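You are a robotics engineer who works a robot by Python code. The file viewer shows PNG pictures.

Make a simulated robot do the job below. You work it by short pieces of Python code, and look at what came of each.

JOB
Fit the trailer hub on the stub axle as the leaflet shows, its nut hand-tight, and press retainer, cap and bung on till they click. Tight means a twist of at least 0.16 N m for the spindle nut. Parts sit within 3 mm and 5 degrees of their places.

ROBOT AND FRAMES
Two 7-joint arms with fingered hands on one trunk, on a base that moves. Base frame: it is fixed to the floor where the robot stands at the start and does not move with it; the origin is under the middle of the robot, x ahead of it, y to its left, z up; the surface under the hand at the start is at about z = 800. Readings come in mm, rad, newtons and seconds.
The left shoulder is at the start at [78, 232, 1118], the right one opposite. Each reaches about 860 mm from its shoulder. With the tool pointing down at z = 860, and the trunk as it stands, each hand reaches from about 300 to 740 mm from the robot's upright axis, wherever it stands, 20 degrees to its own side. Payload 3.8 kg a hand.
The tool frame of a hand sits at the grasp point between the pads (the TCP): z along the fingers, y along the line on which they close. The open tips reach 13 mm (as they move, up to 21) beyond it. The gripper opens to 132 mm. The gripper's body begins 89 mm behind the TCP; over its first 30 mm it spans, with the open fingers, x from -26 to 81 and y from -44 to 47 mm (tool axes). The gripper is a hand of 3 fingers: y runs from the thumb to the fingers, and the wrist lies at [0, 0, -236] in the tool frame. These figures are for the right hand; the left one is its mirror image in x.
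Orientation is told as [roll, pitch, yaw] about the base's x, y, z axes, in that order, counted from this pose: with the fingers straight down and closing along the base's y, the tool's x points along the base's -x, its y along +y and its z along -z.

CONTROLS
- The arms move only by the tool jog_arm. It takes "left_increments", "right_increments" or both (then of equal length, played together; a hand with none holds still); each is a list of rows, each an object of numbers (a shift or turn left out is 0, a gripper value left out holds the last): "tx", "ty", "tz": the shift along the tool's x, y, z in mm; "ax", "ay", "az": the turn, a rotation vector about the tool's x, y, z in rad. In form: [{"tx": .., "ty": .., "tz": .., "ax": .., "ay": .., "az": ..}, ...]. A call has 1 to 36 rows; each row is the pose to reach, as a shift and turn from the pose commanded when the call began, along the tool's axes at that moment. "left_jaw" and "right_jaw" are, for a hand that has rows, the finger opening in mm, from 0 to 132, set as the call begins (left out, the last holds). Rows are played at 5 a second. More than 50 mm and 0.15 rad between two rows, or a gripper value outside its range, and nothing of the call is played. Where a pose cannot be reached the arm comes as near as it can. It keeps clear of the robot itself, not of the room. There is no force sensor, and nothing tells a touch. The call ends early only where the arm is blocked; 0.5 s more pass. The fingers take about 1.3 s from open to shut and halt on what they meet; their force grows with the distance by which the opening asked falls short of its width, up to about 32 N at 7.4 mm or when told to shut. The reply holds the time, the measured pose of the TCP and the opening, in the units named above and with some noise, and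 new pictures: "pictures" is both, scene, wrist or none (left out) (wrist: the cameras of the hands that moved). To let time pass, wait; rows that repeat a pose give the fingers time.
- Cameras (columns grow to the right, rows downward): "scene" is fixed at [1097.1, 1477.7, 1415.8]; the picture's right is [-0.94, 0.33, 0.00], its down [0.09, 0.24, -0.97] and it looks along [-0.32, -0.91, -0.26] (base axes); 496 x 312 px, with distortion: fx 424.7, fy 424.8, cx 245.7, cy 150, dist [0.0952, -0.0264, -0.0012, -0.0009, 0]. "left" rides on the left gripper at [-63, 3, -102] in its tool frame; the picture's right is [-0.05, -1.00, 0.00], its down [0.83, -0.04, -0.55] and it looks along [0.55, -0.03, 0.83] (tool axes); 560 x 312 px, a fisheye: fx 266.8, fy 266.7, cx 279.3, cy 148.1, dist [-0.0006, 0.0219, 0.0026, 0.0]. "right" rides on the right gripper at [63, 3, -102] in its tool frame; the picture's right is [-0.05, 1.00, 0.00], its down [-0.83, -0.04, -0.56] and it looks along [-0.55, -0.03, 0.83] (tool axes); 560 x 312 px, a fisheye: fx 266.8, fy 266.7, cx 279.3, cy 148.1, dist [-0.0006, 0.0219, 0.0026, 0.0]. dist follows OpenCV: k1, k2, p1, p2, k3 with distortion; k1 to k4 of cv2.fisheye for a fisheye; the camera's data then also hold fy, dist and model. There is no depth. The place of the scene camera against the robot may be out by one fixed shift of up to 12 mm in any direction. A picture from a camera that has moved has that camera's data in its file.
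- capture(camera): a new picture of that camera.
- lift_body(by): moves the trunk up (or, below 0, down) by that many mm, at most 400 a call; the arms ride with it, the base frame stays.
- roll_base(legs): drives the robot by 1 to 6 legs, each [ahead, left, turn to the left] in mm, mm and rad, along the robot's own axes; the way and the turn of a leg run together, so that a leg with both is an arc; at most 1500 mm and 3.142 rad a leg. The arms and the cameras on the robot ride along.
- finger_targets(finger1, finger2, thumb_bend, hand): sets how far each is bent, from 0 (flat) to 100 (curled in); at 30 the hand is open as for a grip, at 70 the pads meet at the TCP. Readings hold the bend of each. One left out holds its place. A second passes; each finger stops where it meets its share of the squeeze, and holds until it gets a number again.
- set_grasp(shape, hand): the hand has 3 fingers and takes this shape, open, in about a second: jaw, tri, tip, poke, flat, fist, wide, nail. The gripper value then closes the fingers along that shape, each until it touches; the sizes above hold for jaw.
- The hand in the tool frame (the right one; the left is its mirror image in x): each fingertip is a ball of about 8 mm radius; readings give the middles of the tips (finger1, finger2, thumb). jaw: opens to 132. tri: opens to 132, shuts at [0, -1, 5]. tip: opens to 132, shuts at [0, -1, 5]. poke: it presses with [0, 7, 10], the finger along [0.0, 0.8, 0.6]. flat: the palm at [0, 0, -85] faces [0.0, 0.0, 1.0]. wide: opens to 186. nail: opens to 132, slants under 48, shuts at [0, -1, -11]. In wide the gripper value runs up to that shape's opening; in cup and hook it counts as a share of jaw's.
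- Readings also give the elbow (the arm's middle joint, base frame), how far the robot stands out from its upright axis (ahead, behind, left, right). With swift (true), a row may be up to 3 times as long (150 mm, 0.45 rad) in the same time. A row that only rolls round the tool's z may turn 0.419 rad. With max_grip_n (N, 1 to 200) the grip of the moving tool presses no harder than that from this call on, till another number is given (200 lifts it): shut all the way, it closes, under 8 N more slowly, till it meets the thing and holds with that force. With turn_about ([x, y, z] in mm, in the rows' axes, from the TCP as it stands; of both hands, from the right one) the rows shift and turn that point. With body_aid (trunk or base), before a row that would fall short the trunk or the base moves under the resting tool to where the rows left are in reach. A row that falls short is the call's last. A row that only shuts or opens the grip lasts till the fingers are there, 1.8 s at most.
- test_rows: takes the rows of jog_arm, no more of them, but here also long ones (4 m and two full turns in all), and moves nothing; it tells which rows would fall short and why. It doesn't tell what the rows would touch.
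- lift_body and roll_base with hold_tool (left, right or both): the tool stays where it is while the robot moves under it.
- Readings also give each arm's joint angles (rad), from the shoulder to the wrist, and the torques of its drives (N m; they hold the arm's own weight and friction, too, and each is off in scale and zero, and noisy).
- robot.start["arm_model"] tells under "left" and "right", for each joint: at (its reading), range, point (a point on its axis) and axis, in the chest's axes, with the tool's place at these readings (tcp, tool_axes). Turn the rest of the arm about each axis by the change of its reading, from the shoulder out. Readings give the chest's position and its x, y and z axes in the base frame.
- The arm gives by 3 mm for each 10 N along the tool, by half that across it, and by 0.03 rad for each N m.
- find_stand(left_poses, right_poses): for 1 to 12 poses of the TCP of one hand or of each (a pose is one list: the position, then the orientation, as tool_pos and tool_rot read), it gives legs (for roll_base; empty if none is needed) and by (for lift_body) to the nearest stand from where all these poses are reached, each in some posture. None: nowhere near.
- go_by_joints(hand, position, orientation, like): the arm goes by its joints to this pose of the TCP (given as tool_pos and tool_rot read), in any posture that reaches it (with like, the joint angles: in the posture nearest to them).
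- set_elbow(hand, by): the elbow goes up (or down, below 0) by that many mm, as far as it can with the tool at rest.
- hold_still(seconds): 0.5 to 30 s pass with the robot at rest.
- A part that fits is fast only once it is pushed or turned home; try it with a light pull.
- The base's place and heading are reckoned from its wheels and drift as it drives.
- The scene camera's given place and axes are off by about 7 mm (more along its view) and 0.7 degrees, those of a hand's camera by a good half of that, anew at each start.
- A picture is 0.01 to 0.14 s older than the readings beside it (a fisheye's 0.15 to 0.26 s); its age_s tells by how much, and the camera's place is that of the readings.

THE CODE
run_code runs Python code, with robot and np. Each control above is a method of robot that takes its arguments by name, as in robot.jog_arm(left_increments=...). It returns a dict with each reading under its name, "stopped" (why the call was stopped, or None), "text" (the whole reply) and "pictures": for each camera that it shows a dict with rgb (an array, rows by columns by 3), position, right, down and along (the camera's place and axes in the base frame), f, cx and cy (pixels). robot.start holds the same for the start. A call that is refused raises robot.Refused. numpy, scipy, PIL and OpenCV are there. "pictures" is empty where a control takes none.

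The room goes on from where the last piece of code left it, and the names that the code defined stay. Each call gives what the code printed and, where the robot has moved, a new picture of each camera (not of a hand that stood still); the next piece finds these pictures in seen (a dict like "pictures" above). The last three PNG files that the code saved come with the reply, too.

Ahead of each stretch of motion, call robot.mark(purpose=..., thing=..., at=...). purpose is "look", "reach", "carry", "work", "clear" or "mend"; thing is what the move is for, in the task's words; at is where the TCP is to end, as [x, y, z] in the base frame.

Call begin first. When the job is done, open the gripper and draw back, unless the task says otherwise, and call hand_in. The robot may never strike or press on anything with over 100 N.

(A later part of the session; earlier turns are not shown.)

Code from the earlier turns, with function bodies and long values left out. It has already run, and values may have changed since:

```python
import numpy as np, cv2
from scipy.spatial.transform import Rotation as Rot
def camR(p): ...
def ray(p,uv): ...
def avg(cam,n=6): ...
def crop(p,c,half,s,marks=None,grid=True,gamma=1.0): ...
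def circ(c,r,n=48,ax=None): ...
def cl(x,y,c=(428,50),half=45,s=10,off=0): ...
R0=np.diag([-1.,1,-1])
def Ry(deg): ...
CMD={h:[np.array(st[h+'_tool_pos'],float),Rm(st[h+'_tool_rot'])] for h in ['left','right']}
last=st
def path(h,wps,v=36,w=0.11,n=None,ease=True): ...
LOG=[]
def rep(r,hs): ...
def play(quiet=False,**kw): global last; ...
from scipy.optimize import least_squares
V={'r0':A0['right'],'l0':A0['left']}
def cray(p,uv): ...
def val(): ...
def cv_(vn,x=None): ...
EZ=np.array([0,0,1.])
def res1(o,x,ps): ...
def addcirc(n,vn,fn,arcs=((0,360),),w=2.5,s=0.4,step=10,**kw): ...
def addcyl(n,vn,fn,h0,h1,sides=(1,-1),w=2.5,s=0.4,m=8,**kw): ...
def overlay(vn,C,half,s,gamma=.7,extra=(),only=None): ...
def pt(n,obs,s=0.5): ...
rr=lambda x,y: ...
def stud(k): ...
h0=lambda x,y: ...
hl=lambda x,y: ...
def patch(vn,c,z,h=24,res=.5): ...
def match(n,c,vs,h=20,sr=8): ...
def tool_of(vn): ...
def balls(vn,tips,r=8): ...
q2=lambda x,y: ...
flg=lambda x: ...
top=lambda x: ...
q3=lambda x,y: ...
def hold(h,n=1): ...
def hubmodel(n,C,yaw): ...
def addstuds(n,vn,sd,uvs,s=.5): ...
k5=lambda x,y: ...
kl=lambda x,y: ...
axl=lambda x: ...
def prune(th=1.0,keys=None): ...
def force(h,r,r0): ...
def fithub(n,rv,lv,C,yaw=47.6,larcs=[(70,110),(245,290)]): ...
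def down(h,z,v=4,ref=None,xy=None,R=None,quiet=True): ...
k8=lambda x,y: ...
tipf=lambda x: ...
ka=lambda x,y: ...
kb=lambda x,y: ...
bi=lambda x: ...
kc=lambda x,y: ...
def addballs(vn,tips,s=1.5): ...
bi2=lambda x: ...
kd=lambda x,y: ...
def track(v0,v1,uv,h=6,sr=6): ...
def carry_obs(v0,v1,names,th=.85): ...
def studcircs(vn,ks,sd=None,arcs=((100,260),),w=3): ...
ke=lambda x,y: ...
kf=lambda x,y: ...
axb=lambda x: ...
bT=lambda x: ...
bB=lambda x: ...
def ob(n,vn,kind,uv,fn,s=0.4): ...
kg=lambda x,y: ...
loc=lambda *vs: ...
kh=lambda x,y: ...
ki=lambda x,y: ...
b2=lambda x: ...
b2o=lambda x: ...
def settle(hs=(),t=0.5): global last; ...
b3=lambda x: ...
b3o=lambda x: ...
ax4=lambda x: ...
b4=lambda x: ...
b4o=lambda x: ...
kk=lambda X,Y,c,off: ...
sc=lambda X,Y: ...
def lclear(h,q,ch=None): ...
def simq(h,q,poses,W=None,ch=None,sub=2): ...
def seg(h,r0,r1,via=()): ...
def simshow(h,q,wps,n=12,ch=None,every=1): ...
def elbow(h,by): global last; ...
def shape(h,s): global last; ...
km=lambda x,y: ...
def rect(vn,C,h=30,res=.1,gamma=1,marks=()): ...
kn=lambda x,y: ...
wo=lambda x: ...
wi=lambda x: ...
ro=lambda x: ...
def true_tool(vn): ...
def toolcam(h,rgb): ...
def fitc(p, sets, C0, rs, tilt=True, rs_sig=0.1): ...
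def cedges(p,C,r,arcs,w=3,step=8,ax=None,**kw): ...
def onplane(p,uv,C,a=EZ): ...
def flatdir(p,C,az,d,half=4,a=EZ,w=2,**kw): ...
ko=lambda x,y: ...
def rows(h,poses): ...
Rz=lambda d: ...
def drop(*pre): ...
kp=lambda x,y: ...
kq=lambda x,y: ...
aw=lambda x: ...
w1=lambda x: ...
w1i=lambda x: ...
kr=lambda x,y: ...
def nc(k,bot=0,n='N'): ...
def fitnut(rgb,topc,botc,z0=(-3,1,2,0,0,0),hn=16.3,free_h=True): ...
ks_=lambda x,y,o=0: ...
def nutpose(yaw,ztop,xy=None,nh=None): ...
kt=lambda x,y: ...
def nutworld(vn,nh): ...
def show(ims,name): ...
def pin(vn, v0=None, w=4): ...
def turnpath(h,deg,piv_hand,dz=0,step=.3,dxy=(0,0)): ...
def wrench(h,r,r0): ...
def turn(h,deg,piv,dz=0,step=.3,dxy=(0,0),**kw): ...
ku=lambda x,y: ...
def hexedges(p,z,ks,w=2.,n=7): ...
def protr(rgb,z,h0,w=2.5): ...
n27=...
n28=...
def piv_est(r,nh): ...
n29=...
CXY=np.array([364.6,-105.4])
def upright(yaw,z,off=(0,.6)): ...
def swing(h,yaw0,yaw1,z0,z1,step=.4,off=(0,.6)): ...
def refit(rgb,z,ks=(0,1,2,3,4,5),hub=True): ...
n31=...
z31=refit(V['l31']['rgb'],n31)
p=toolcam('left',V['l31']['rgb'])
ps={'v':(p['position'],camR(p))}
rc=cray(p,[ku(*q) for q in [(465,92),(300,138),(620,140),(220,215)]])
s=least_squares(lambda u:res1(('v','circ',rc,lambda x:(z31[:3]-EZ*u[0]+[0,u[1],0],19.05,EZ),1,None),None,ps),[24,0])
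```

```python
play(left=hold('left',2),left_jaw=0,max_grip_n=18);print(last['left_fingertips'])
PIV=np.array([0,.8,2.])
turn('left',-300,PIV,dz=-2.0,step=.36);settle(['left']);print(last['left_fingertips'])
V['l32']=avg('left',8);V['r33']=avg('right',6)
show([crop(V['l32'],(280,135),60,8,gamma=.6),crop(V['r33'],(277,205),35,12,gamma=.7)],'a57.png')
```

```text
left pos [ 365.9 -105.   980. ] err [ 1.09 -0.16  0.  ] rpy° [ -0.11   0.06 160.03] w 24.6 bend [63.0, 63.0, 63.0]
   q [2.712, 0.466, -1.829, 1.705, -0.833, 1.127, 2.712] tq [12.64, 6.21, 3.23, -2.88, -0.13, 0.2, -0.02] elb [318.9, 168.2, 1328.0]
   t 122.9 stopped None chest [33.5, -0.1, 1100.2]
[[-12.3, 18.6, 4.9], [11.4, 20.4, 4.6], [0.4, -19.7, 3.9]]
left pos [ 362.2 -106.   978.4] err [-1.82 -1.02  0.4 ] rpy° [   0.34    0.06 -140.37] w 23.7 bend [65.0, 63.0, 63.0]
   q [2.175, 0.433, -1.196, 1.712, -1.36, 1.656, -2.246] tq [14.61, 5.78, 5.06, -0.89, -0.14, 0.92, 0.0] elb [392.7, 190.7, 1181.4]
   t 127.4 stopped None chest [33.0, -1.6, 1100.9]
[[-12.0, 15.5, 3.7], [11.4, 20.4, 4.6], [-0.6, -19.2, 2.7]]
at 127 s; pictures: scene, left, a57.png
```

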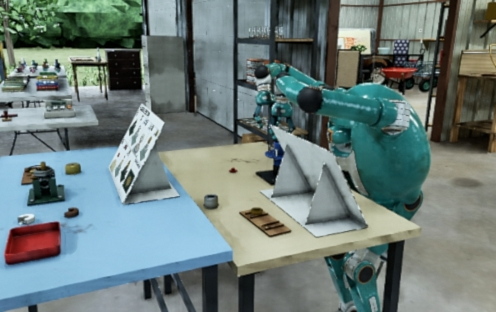

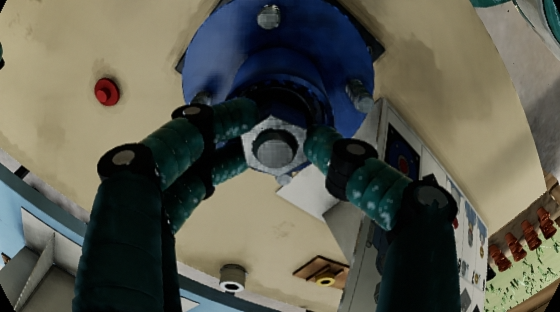

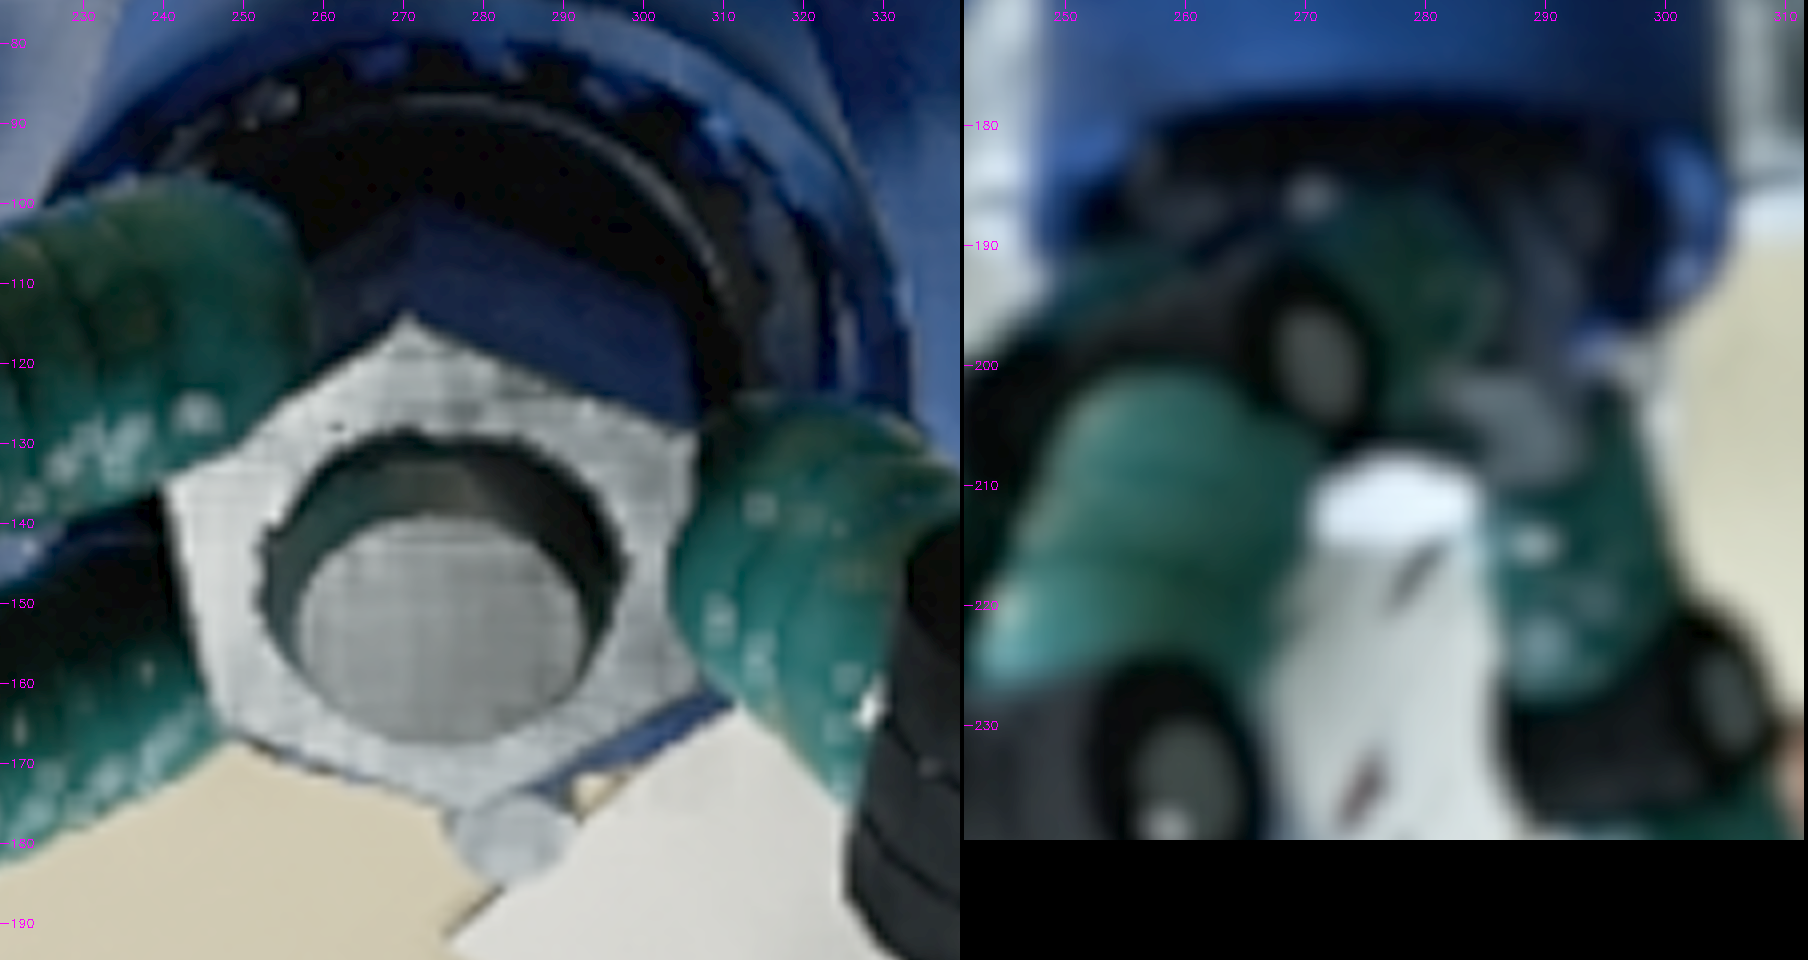

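```python
n32=fitnut(V['l32']['rgb'],{0:ku(406,310),1:ku(161,480),2:ku(218,732),3:ku(478,817),4:ku(712,692),5:ku(700,432)},{0:ku(420,195),5:ku(675,300)},hn=15.6,free_h=False);protr(V['l32']['rgb'],n32,4.5)
p=toolcam('left',V['l32']['rgb']);V['v']=p;ps={'v':(p['position'],camR(p))};rc=cray(p,[ku(*q) for q in [(430,110),(300,140),(600,165)]])
s=least_squares(lambda u:res1(('v','circ',rc,lambda x:(n32[:3]-EZ*u[0]+[0,u[1],0],19.05,EZ),1,None),None,ps),[24,0]);print('washer top below nut top',s.x)
```

```text
nut in hand [-1.17  1.42  2.29] tilt [-0.74  0.81] yaw 9.3 h 15.61 rms 0.33 sd [0.25 0.07 0.41]
protrusion 4.93 lateral 0.21 r 7.39
washer top below nut top [21.23  1.4 ]
at 127 s; pictures: none, as the robot has not moved
```

```python
OFF=(-.8,1.2)
def cycle(yaw_from,z_from,y0,y1,z0,z1,grip=18,step=.38):
    play(left=[upright(yaw_from,z_from+.5,OFF)]*2+swing('left',yaw_from,y0,z_from+.5,z0,.41,OFF),left_jaw=42,quiet=True)
    play(left=[upright(y0,z0,OFF)]*3+swing('left',y0,y1,z0,z1,step,OFF),left_jaw=0,max_grip_n=grip,quiet=True);rep(last,['left']);print(last['left_fingertips'])
cycle(-140,978,160,-140,978.8,977.0)
V['l33']=avg('left',8)
if abs(last['left_joint torques'][6])<.12:
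    cycle(-140,977,160,-140,978.0,976.3);settle(['left'])
V['l34']=avg('left',8);V['r34']=avg('right',6)
show([crop(V['l34'],(280,135),60,8,gamma=.6),crop(V['r34'],(277,205),35,12,gamma=.7)],'a58.png')
```

```text
left pos [ 361.6 -106.2  978.5] err [-1.62 -1.21  1.5 ] rpy° [   0.06   -0.17 -140.32] w 20.2 bend [66.0, 63.0, 64.0]
   q [2.173, 0.429, -1.194, 1.707, -1.356, 1.66, -2.246] tq [15.26, 5.54, 4.81, -1.44, -0.57, 0.83, -0.06] elb [396.1, 193.1, 1179.6]
   t 136.9 stopped None chest [32.7, -0.3, 1100.5]
[[-12.3, 15.6, 5.3], [11.8, 19.8, 4.9], [0.2, -19.1, 3.5]]
left pos [ 362.1 -105.7  976.7] err [-1.12 -0.71  0.4 ] rpy° [   0.      0.   -140.43] w 19.1 bend [65.0, 63.0, 65.0]
   q [2.182, 0.429, -1.194, 1.707, -1.353, 1.663, -2.248] tq [14.77, 5.61, 5.47, -0.99, -0.59, 0.27, -0.06] elb [394.1, 191.0, 1178.8]
   t 146.4 stopped None chest [34.1, 0.2, 1099.1]
[[-12.2, 17.4, 5.4], [12.1, 20.1, 5.8], [-0.1, -17.5, 4.3]]
left pos [ 362.2 -105.7  976.7] err [-1.02 -0.71  0.4 ] rpy° [   0.     -0.06 -140.26] w 19.1 bend [65.0, 63.0, 65.0]
   q [2.182, 0.431, -1.194, 1.709, -1.353, 1.662, -2.244] tq [14.74, 5.54, 5.55, -1.26, -0.67, 0.22, -0.06] elb [394.1, 191.0, 1178.8]
   t 146.9 stopped None chest [34.2, 0.2, 1099.1]
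at 147 s; pictures: scene, left, a58.png
```

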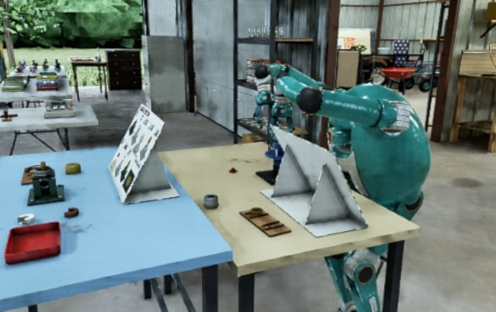

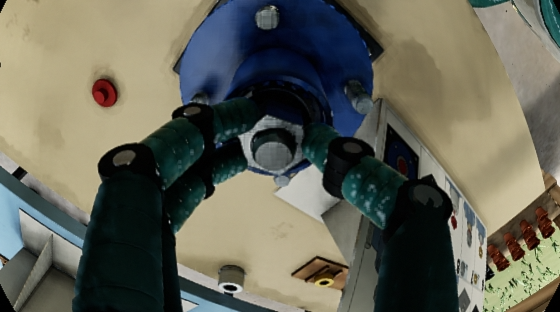

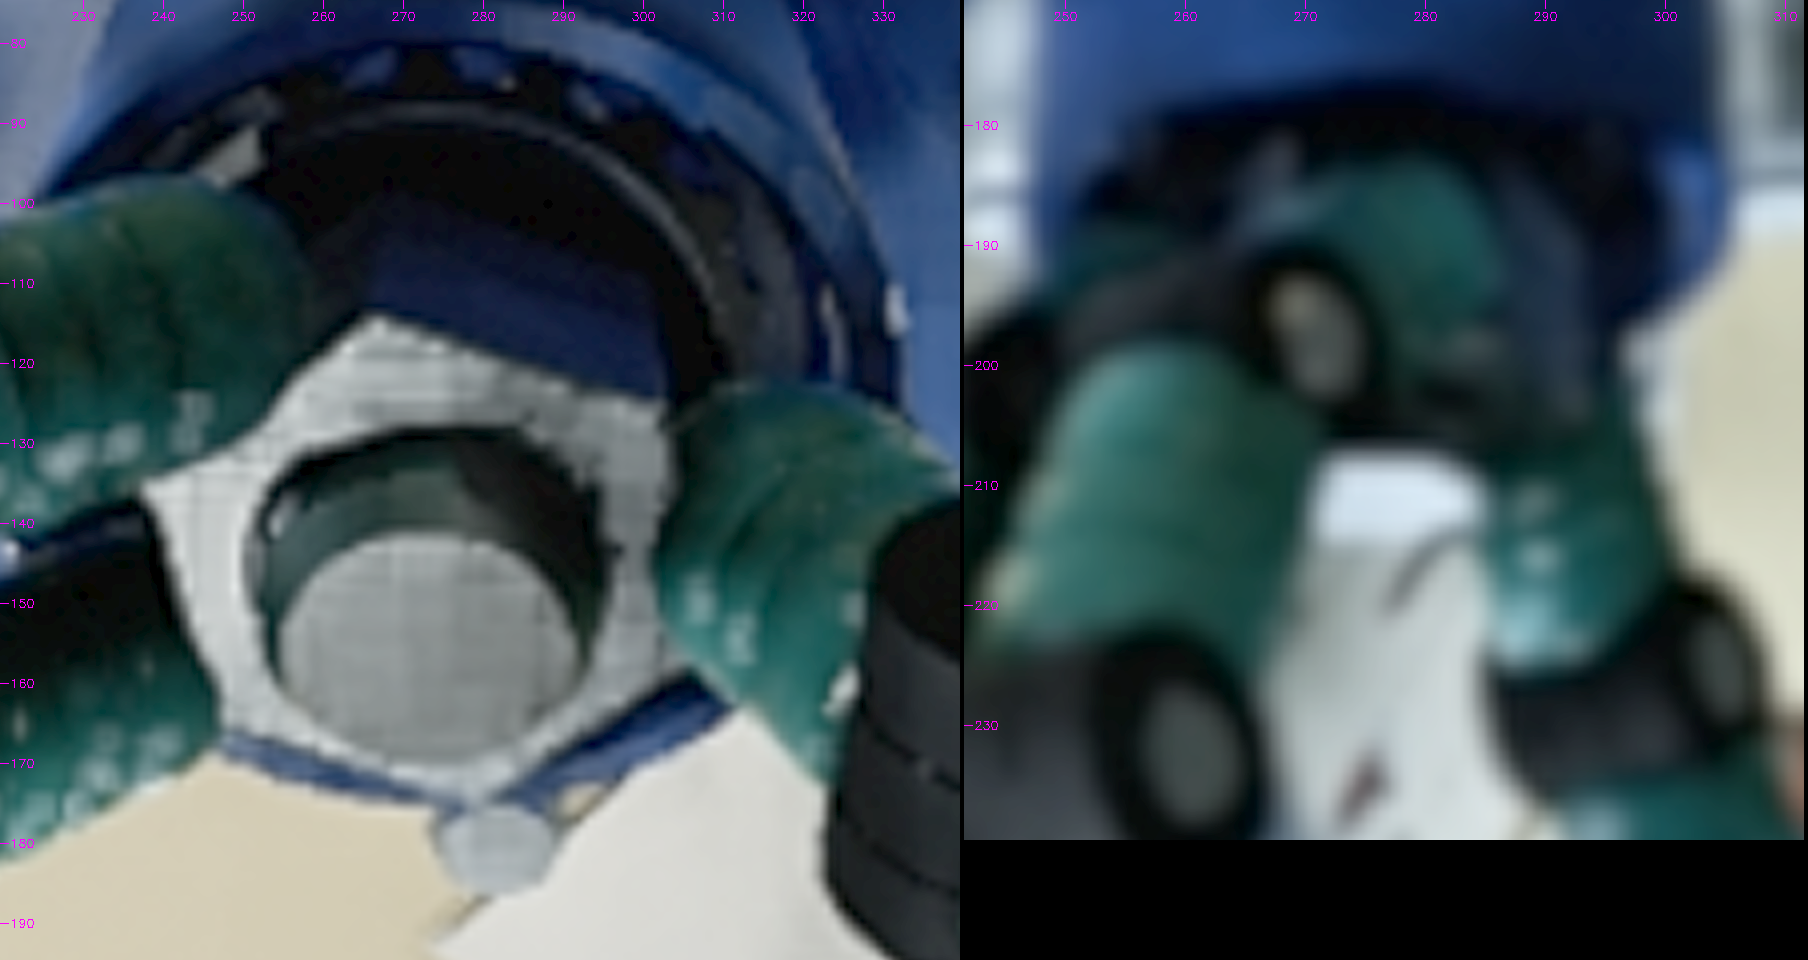

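```python
n34=fitnut(V['l34']['rgb'],{0:ku(370,308),1:ku(137,485),2:ku(222,730),3:ku(478,803),4:ku(692,668),5:ku(668,400)},{0:ku(385,195),5:ku(648,275)},hn=15.6,free_h=False);protr(V['l34']['rgb'],n34,7.5)
p=toolcam('left',V['l34']['rgb']);V['v']=p;ps={'v':(p['position'],camR(p))};rc=cray(p,[ku(*q) for q in [(440,123),(300,150),(600,175),(690,285)]])
s=least_squares(lambda u:res1(('v','circ',rc,lambda x:(n34[:3]-EZ*u[0]+[0,u[1],0],19.05,EZ),1,None),None,ps),[24,0]);print('washer top below nut top',s.x)
for r in LOG[-9:]: print(np.round(r['left_tool_pos'],1),np.degrees(r['left_tool_rot'][2]).round(),r['left_joint torques'][4:],r['left_width'])
```

```text
nut in hand [-1.61  2.39  0.51] tilt [-0.78  0.9 ] yaw 13.1 h 15.61 rms 0.62 sd [0.25 0.07 0.42]
protrusion 7.90 lateral -0.19 r 7.53
washer top below nut top [18.7   0.96]
[ 366.  -104.8  980.3] 160.0 [-0.04, 0.0, -0.01] 44.5
[ 365.9 -105.   980. ] 160.0 [-0.13, 0.2, -0.02] 24.6
[ 362.2 -106.1  978.4] -140.0 [-0.2, 0.82, -0.07] 23.7
[ 362.2 -106.   978.4] -140.0 [-0.14, 0.92, 0.0] 23.7
[ 363.3 -104.4  979.5] 160.0 [0.04, 0.12, -0.01] 42.6
[ 361.6 -106.2  978.5] -140.0 [-0.57, 0.83, -0.06] 20.2
[ 363.9 -103.3  977.8] 160.0 [0.01, 0.06, -0.01] 40.7
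[ 362.1 -105.7  976.7] -140.0 [-0.59, 0.27, -0.06] 19.1
[ 362.2 -105.7  976.7] -140.0 [-0.67, 0.22, -0.06] 19.1
at 147 s; pictures: none, as the robot has not moved
```

```python
CXY=CXY+[-.3,-.3]
cycle(-140,976.3,160,-140,976.7,975.2);settle(['left'])
V['l35']=avg('left',8);V['r35']=avg('right',6)
show([crop(V['l35'],(280,135),60,8,gamma=.6),crop(V['r35'],(277,195),45,10,gamma=.7)],'a59.png')
```

```text
left pos [ 354.7 -110.3  975.4] err [-8.22 -5.01  0.2 ] rpy° [   0.06   -0.46 -140.2 ] w 18.8 bend [72.0, 61.0, 65.0]
   q [2.176, 0.424, -1.19, 1.717, -1.354, 1.655, -2.227] tq [14.21, 11.44, 3.28, -3.51, -2.81, 2.8, -0.21] elb [395.9, 185.1, 1179.1]
   t 156.9 stopped None chest [31.8, -1.3, 1099.2]
[[-12.3, 6.8, 0.7], [12.5, 23.4, 6.3], [-0.8, -16.4, 3.6]]
left pos [ 354.7 -110.3  975.4] err [-8.22 -5.01  0.2 ] rpy° [   0.17   -0.46 -140.2 ] w 18.8 bend [72.0, 61.0, 65.0]
   q [2.176, 0.424, -1.19, 1.717, -1.354, 1.653, -2.227] tq [14.68, 11.27, 3.28, -3.59, -2.82, 2.93, -0.25] elb [395.9, 185.1, 1179.1]
   t 157.4 stopped None chest [31.9, -1.2, 1099.2]
at 157 s; pictures: scene, left, a59.png
```

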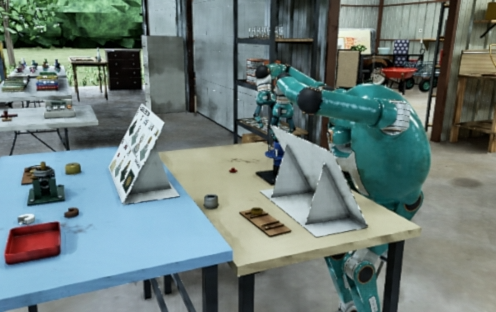

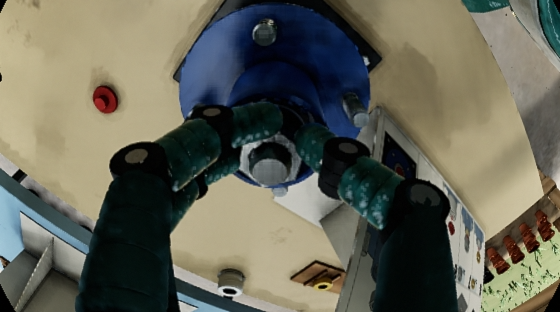

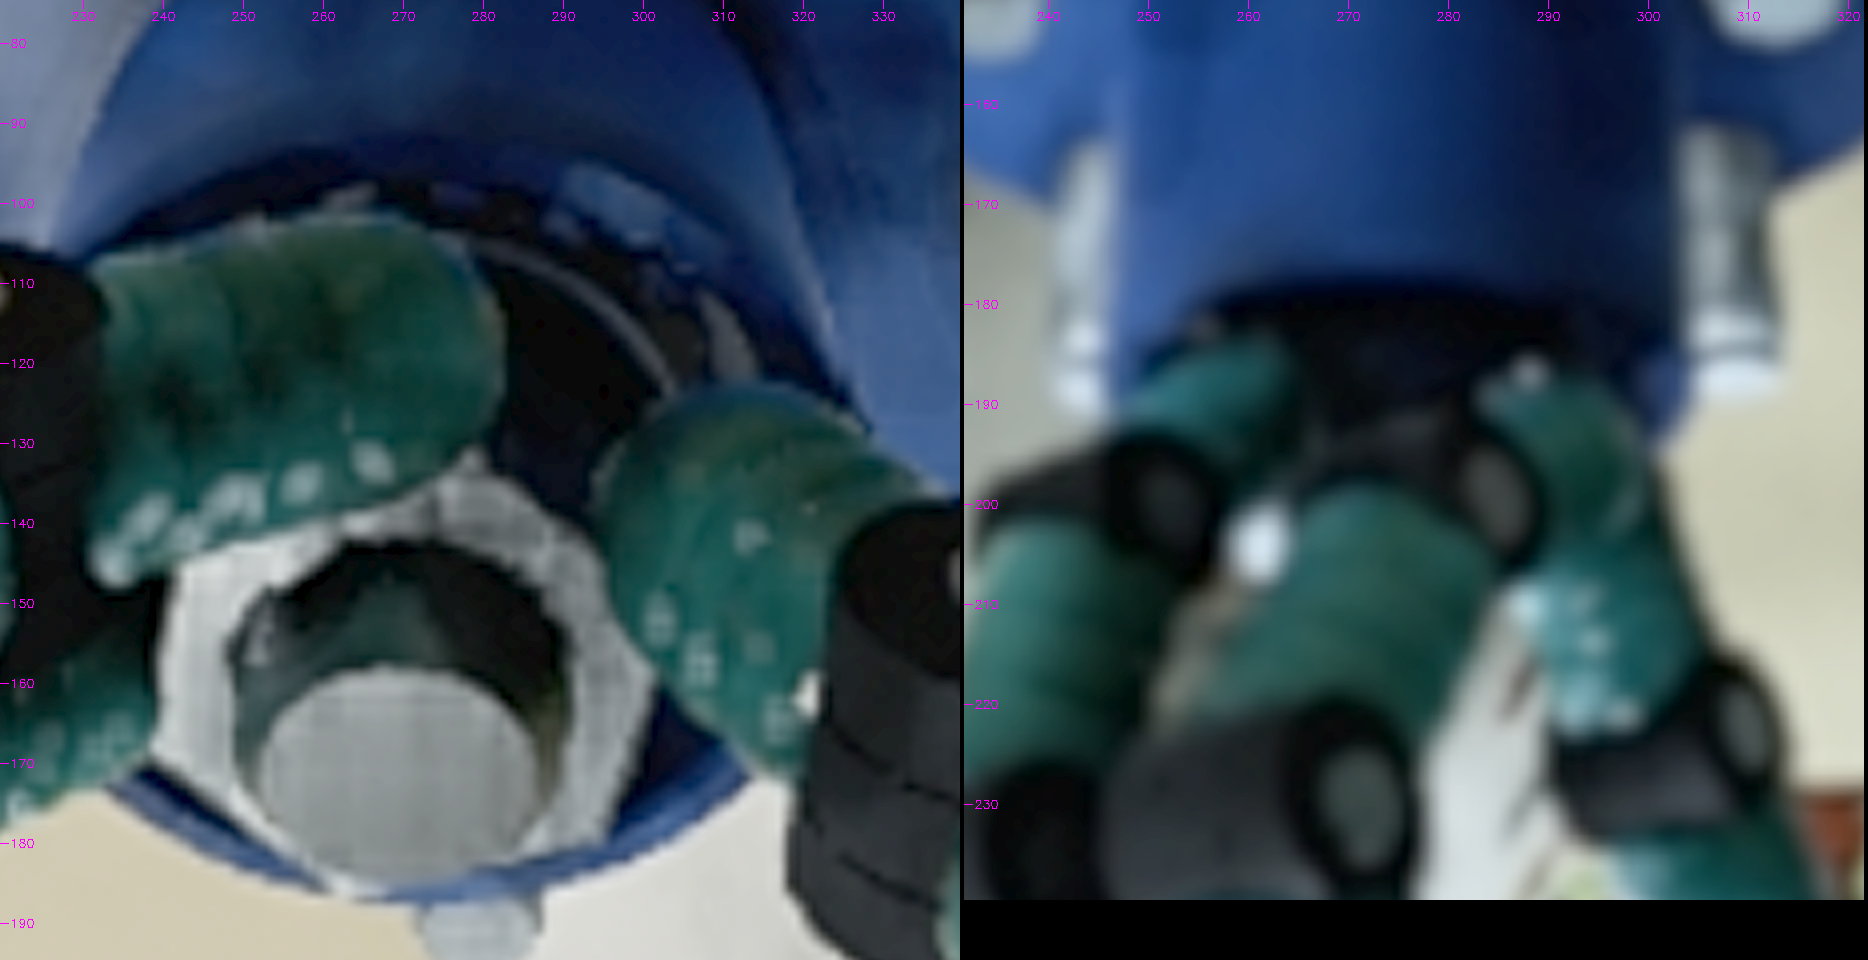

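```python
robot.mark(purpose='mend',thing='spindle nut',at=[364.3,-105.7,977])
play(left=[upright(-140,976,OFF)]*3+[upright(-140,977,OFF)],left_jaw=44);print(last['left_fingertips'])
V['l36']=avg('left',8);V['r36']=avg('right',6)
show([crop(V['l36'],(280,135),60,8,gamma=.6),crop(V['r36'],(277,195),45,10,gamma=.7)],'a60.png')
```

```text
left pos [ 362.4 -105.6  977.4] err [-0.52 -0.31  0.4 ] rpy° [   0.11    0.17 -139.92] w 44.2 bend [56.0, 57.0, 57.0]
   q [2.178, 0.431, -1.192, 1.712, -1.358, 1.665, -2.236] tq [14.74, 4.49, 5.59, -0.78, 0.04, 0.1, -0.06] elb [395.4, 190.3, 1176.9]
   t 159.3 stopped None chest [34.0, 0.8, 1099.3]
[[-11.9, 30.1, 5.5], [12.4, 29.9, 4.5], [0.0, -31.6, 3.2]]
at 159 s; pictures: scene, left, a60.png
```

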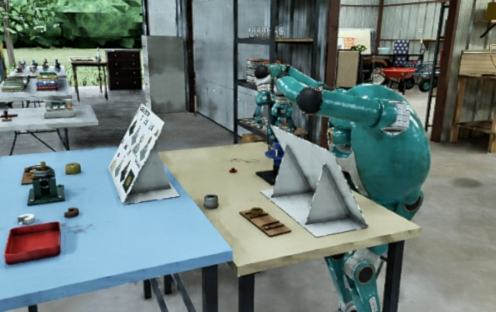

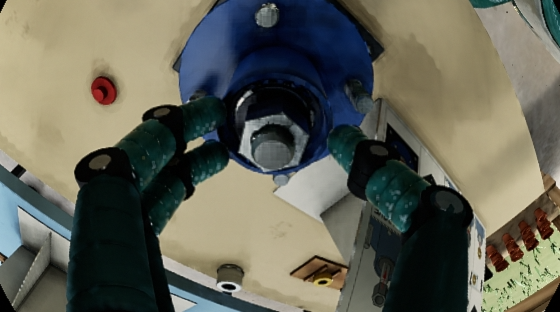

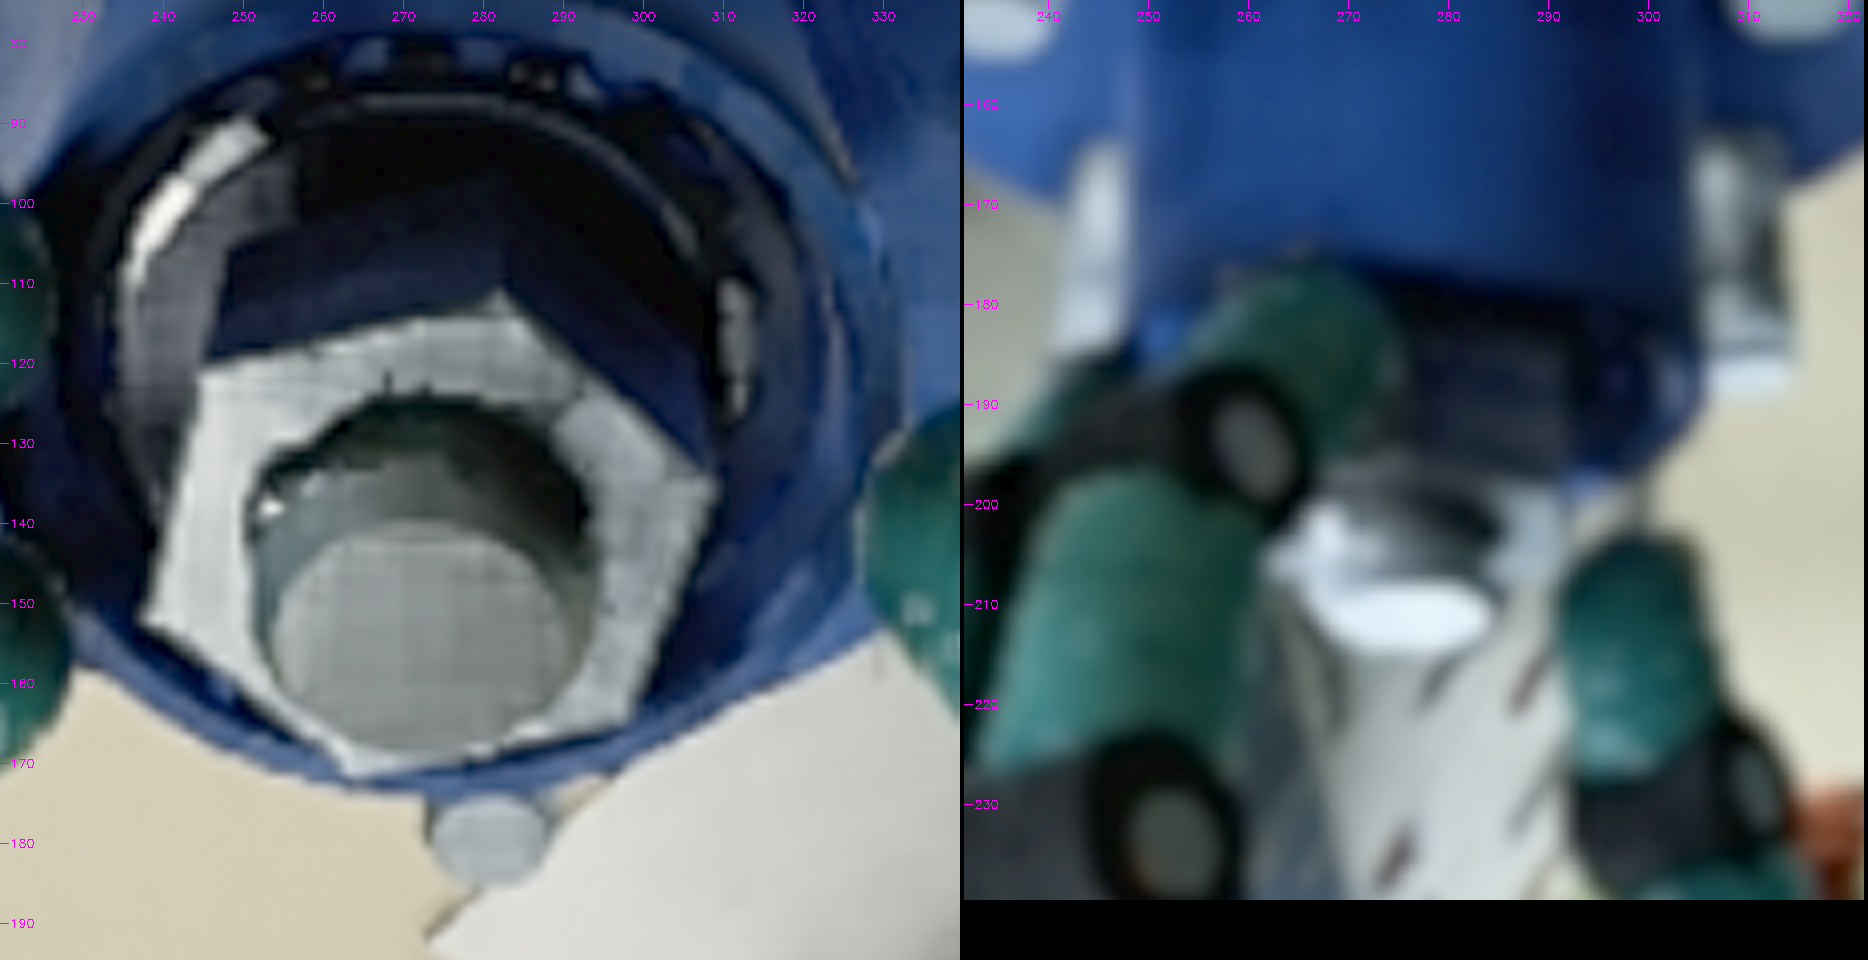

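```python
n36=fitnut(V['l36']['rgb'],{0:ku(502,290),1:ku(200,372),2:ku(140,622),3:ku(350,780),4:ku(632,722),5:ku(718,487)},{1:ku(230,245)},z0=(-1,2,0,0,0,-.25),hn=15.6,free_h=False);protr(V['l36']['rgb'],n36,9)
p=toolcam('left',V['l36']['rgb']);V['v']=p;ps={'v':(p['position'],camR(p))};rc=cray(p,[ku(*q) for q in [(430,112),(300,140),(600,165),(690,275),(200,200),(140,290)]])
s=least_squares(lambda u:res1(('v','circ',rc,lambda x:(n36[:3]-EZ*u[0]+[0,u[1],0],19.05,EZ),1,None),None,ps),[24,0]);print('washer top below nut top',s.x)
print(tool_of('l36')[0])
pin('l36');P,Rt=true_tool('l36');print('nut top',P+Rt@R0@n36[:3])
x=val()
show([overlay('l36',(275,130),50,9,.45,[circ([*x['tip'][:2],z],19.05,40) for z in [958]],'zz'),overlay('r26',(277,190),35,12,.6,[],'zz')],'a61.png')
```

```text
nut in hand [-0.34  2.64  0.54] tilt [0.22 0.17] yaw -11.9 h 15.6 rms 0.34 sd [0.28 0.07 0.47]
protrusion 9.01 lateral 0.12 r 7.61
washer top below nut top [16.79  0.46]
[ 362.05 -103.09  977.35]
rms {'sc1@l36': 0.5, 'sc2@l36': 0.26}
v_l36 [-0.31 -0.14  0.73  0.03 -0.43 -0.82] +- [0.5  0.53 0.34 3.59 3.3  2.42]
nut top [ 364.47 -104.97  977.21]
at 159 s; pictures: a61.png
```

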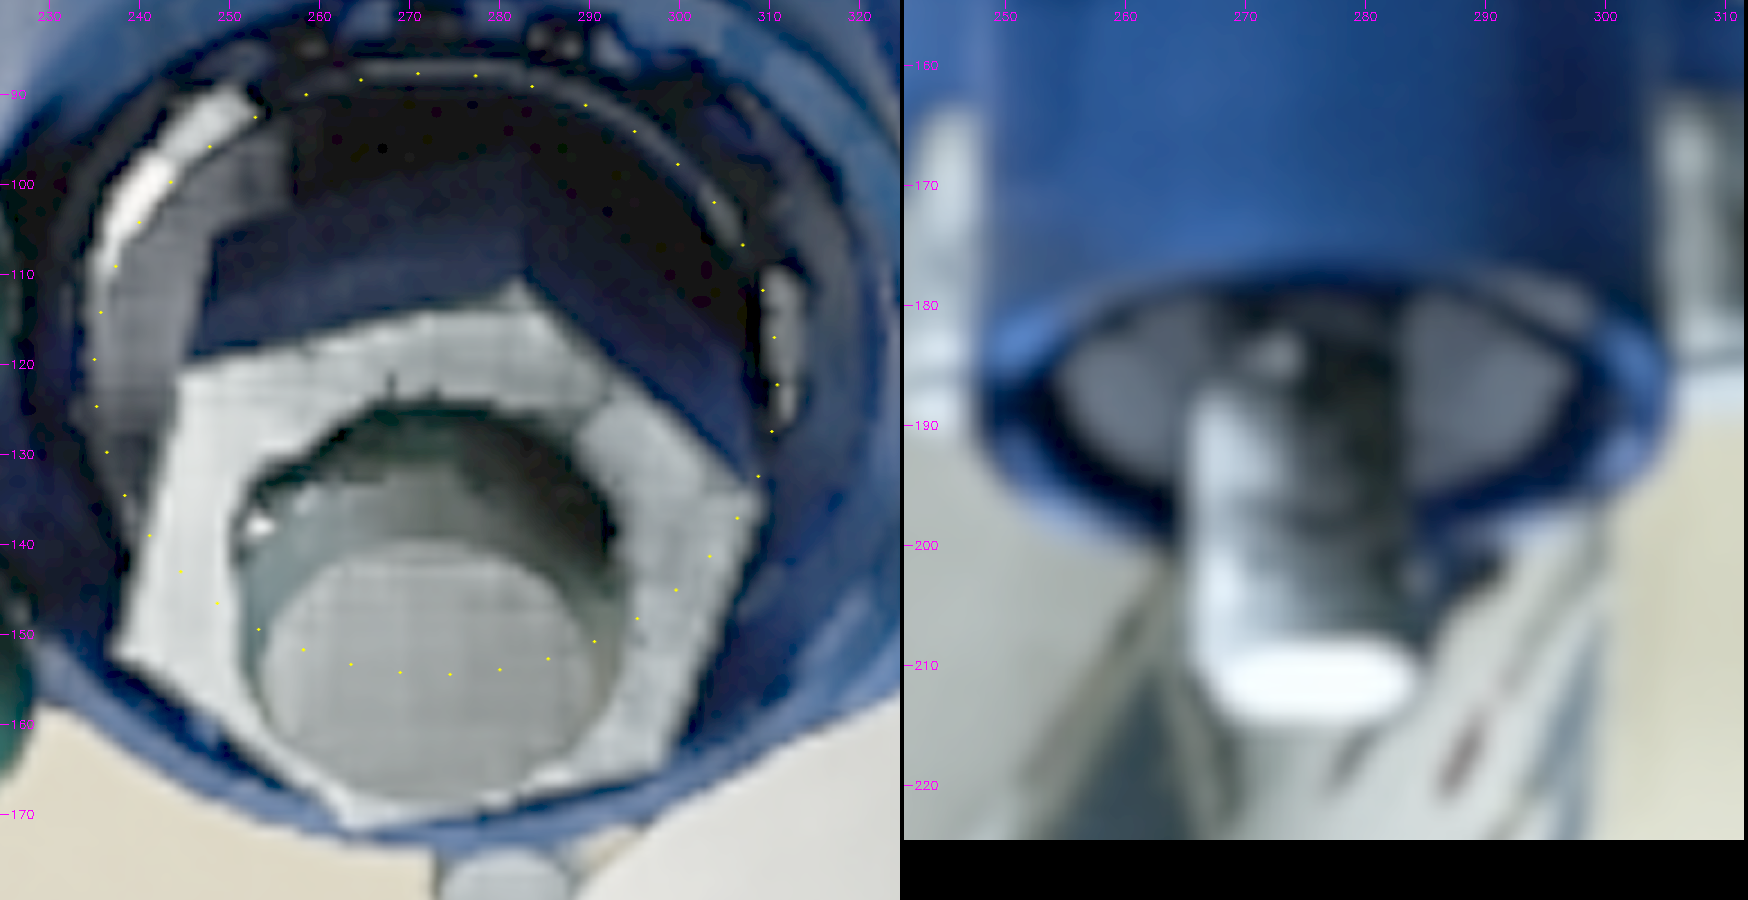

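```python
robot.mark(purpose='work',thing='spindle nut',at=[364.3,-105.4,976])
CXY=np.array([364.8,-105.3]);OFF=(0,.8)
play(left=[upright(-146,976.3,OFF),upright(-152,975.8,OFF),upright(-153,975.8,OFF)],quiet=True);print('open',last['left_joint torques'][4:])
play(left=hold('left',3),left_jaw=0,max_grip_n=32);print(last['left_fingertips'])
V['l37']=avg('left',6);yaw=-153
for i in range(5):
    yaw-=4
    play(left=[upright(yaw,975.8,OFF)]*2,quiet=True)
    tq=last['left_joint torques'];e=np.array(last['left_tool_pos'])-CMD['left'][0]
    print(yaw,'yaw %.1f'%np.degrees(last['left_tool_rot'][2]),'tq',tq[4:],'err',e,last['left_bend'],last['left_width'])
    if tq[6]<-.38 or np.linalg.norm(e[:2])>3.5: break
V['l38']=avg('left',6)
show([crop(V['l37'],(280,135),60,8,gamma=.6),crop(V['l38'],(280,135),60,8,gamma=.6)],'a62.png')
```

```text
open [-0.09, -0.01, -0.06]
left pos [ 362.7 -104.1  975. ] err [-1.74  0.49 -0.8 ] rpy° [   0.11    0.17 -152.75] w 23.9 bend [63.0, 63.0, 64.0]
   q [2.161, 0.428, -1.178, 1.712, -1.374, 1.679, -2.461] tq [14.96, 4.81, 5.81, -0.41, 0.1, 0.12, -0.02] elb [393.7, 191.7, 1172.7]
   t 161.8 stopped None chest [34.1, 0.7, 1099.2]
[[-11.9, 20.5, 4.5], [12.2, 19.7, 4.6], [0.4, -18.5, 3.5]]
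-157 yaw -156.8 tq [-0.39, 0.12, -0.09] err [-2.19  0.26 -0.9 ] [64.0, 63.0, 64.0] 23.1
-161 yaw -160.6 tq [-0.89, 0.36, -0.18] err [-1.64  1.54 -1.2 ] [64.0, 63.0, 64.0] 23.2
-165 yaw -164.6 tq [-1.25, 0.4, -0.3] err [-2.89  1.13  0.  ] [65.0, 63.0, 64.0] 22.9
-169 yaw -168.2 tq [-1.66, 0.35, -0.45] err [-3.45  1.11 -0.1 ] [66.0, 63.0, 64.0] 22.8
at 165 s; pictures: scene, left, a62.png
```

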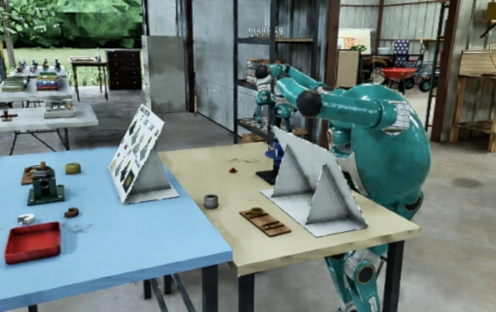

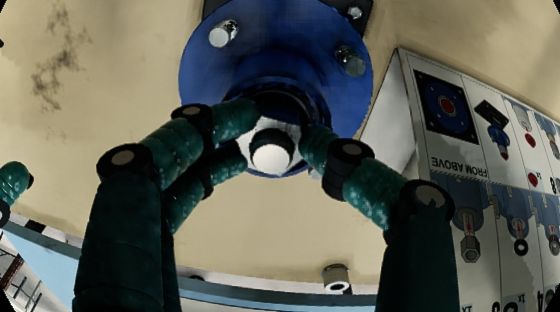

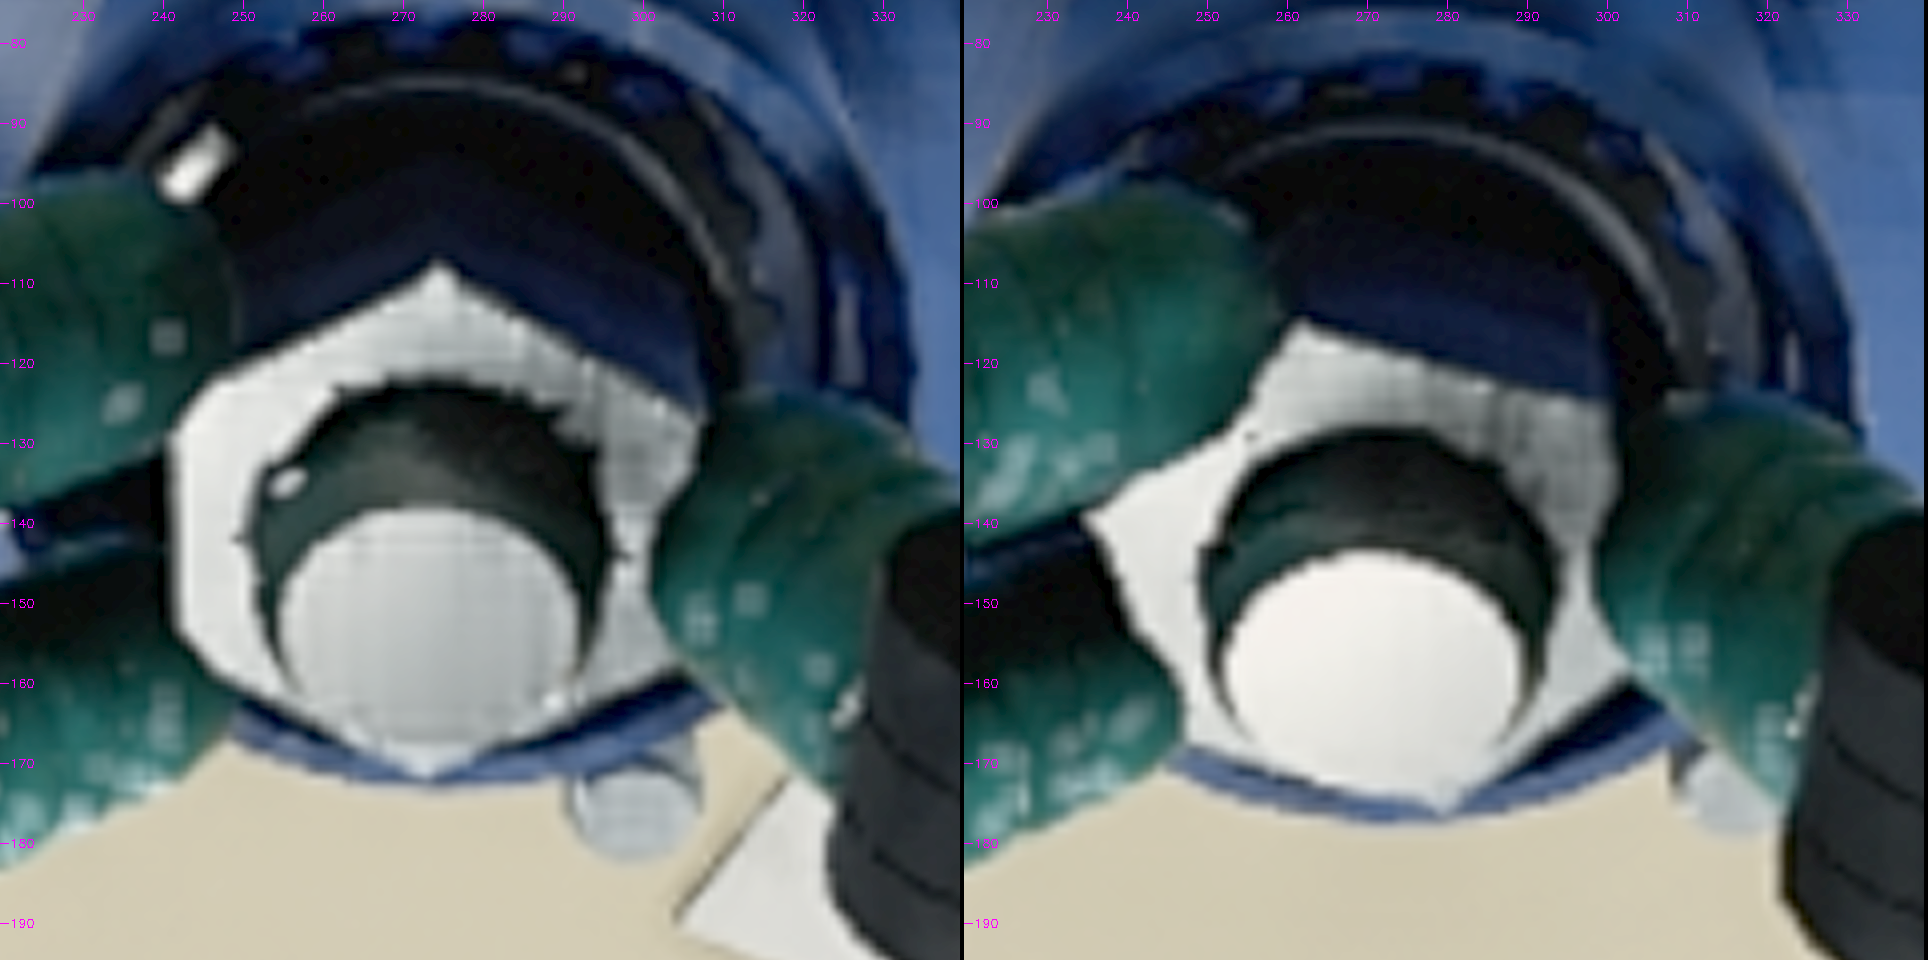

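```python
k2=lambda x,y: cl(x,y,(280,135),60,8,964)
n37=fitnut(V['l37']['rgb'],{0:ku(440,257),3:ku(425,783),5:ku(706,408),1:ku(170,405)},{},z0=(0,2,0,0,0,0),hn=15.6,free_h=False)
n38=fitnut(V['l38']['rgb'],{0:k2(1298,318),1:k2(1082,515),3:k2(1447,820),5:k2(1612,400)},{},z0=(0,2,0,0,0,.3),hn=15.6,free_h=False)
robot.mark(purpose='clear',thing='spindle nut',at=[365,-105,1020])
play(left=[upright(-168,976,OFF),upright(-166,976.3,OFF),upright(-166,977,OFF)],left_jaw=46)
V['l39']=avg('left',6)
wp=[([365,-105,1015],Ry(-160)),([390,-80,1075],Ry(-125)),([470,20,1118],Ry(-65)),([565,150,1100],Ry(0)),([603,225,1000],Ry(55)),([607.7,241.9,872],Ry(95))]
pp=path('left',wp,v=42,w=.17,n=36);a=[Rot.from_matrix(pp[i][1].T@pp[i+1][1]).magnitude() for i in range(35)];print(max(a))
qe=simshow('left',last['left_joint angles'],wp+[([607.7,241.9,826],None)],8)
show([crop(V['l39'],(280,135),60,8,gamma=.6)],'a63.png')
```

```text
nut in hand [0.48 2.15 0.21] tilt [2.75 3.06] yaw 0.9 h 15.6 rms 0.23 sd [0.45 0.09 0.74]
nut in hand [-0.67  3.05  3.29] tilt [0.85 1.3 ] yaw 16.1 h 15.6 rms 0.13 sd [0.46 0.09 0.72]
left pos [ 364.1 -103.2  976.9] err [-0.51  1.32 -0.1 ] rpy° [  -0.06    0.17 -165.93] w 46.5 bend [56.0, 56.0, 56.0]
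   q [2.15, 0.424, -1.159, 1.709, -1.382, 1.7, -2.69] tq [14.72, 3.56, 5.5, -0.19, 0.03, 0.01, -0.02] elb [395.7, 189.4, 1168.8]
   t 165.6 stopped None chest [33.9, 0.7, 1100.0]
0.15987567507816852
   [ 383.  -88. 1066.] [ 2.3   0.49 -1.11  1.57 -1.23  1.79 -2.23] elb [ 381.  202. 1228.] clear 172 marg 0.21
   [ 420.  -44. 1101.] [ 2.35  0.62 -1.15  1.51 -1.17  1.83 -1.8 ] elb [ 373.  238. 1251.] clear 153 marg 0.18
   [ 469.   19. 1118.] [ 2.37  0.77 -1.22  1.44 -1.15  1.85 -1.43] elb [ 365.  283. 1260.] clear 142 marg 0.16
   [ 522.   88. 1113.] [ 2.35  0.88 -1.32  1.35 -1.18  1.85 -1.08] elb [ 357.  320. 1257.] clear 146 marg 0.16
   [ 567.  153. 1099.] [ 2.33  0.96 -1.4   1.23 -1.21  1.83 -0.71] elb [ 352.  343. 1250.] clear 158 marg 0.18
   [ 595.  206. 1045.] [ 2.25  1.03 -1.49  1.22 -1.24  1.72 -0.26] elb [ 351.  370. 1228.] clear 147 marg 0.29
   [606. 234. 963.] [ 2.13  1.08 -1.57  1.28 -1.27  1.55  0.29] elb [ 351.  390. 1198.] clear 137 marg 0.46
   [608. 242. 826.] [ 1.94  1.03 -1.66  1.3  -1.35  1.28  0.74] elb [ 361.  393. 1140.] clear 48 marg 0.72
at 166 s; pictures: scene, left, a63.png
```

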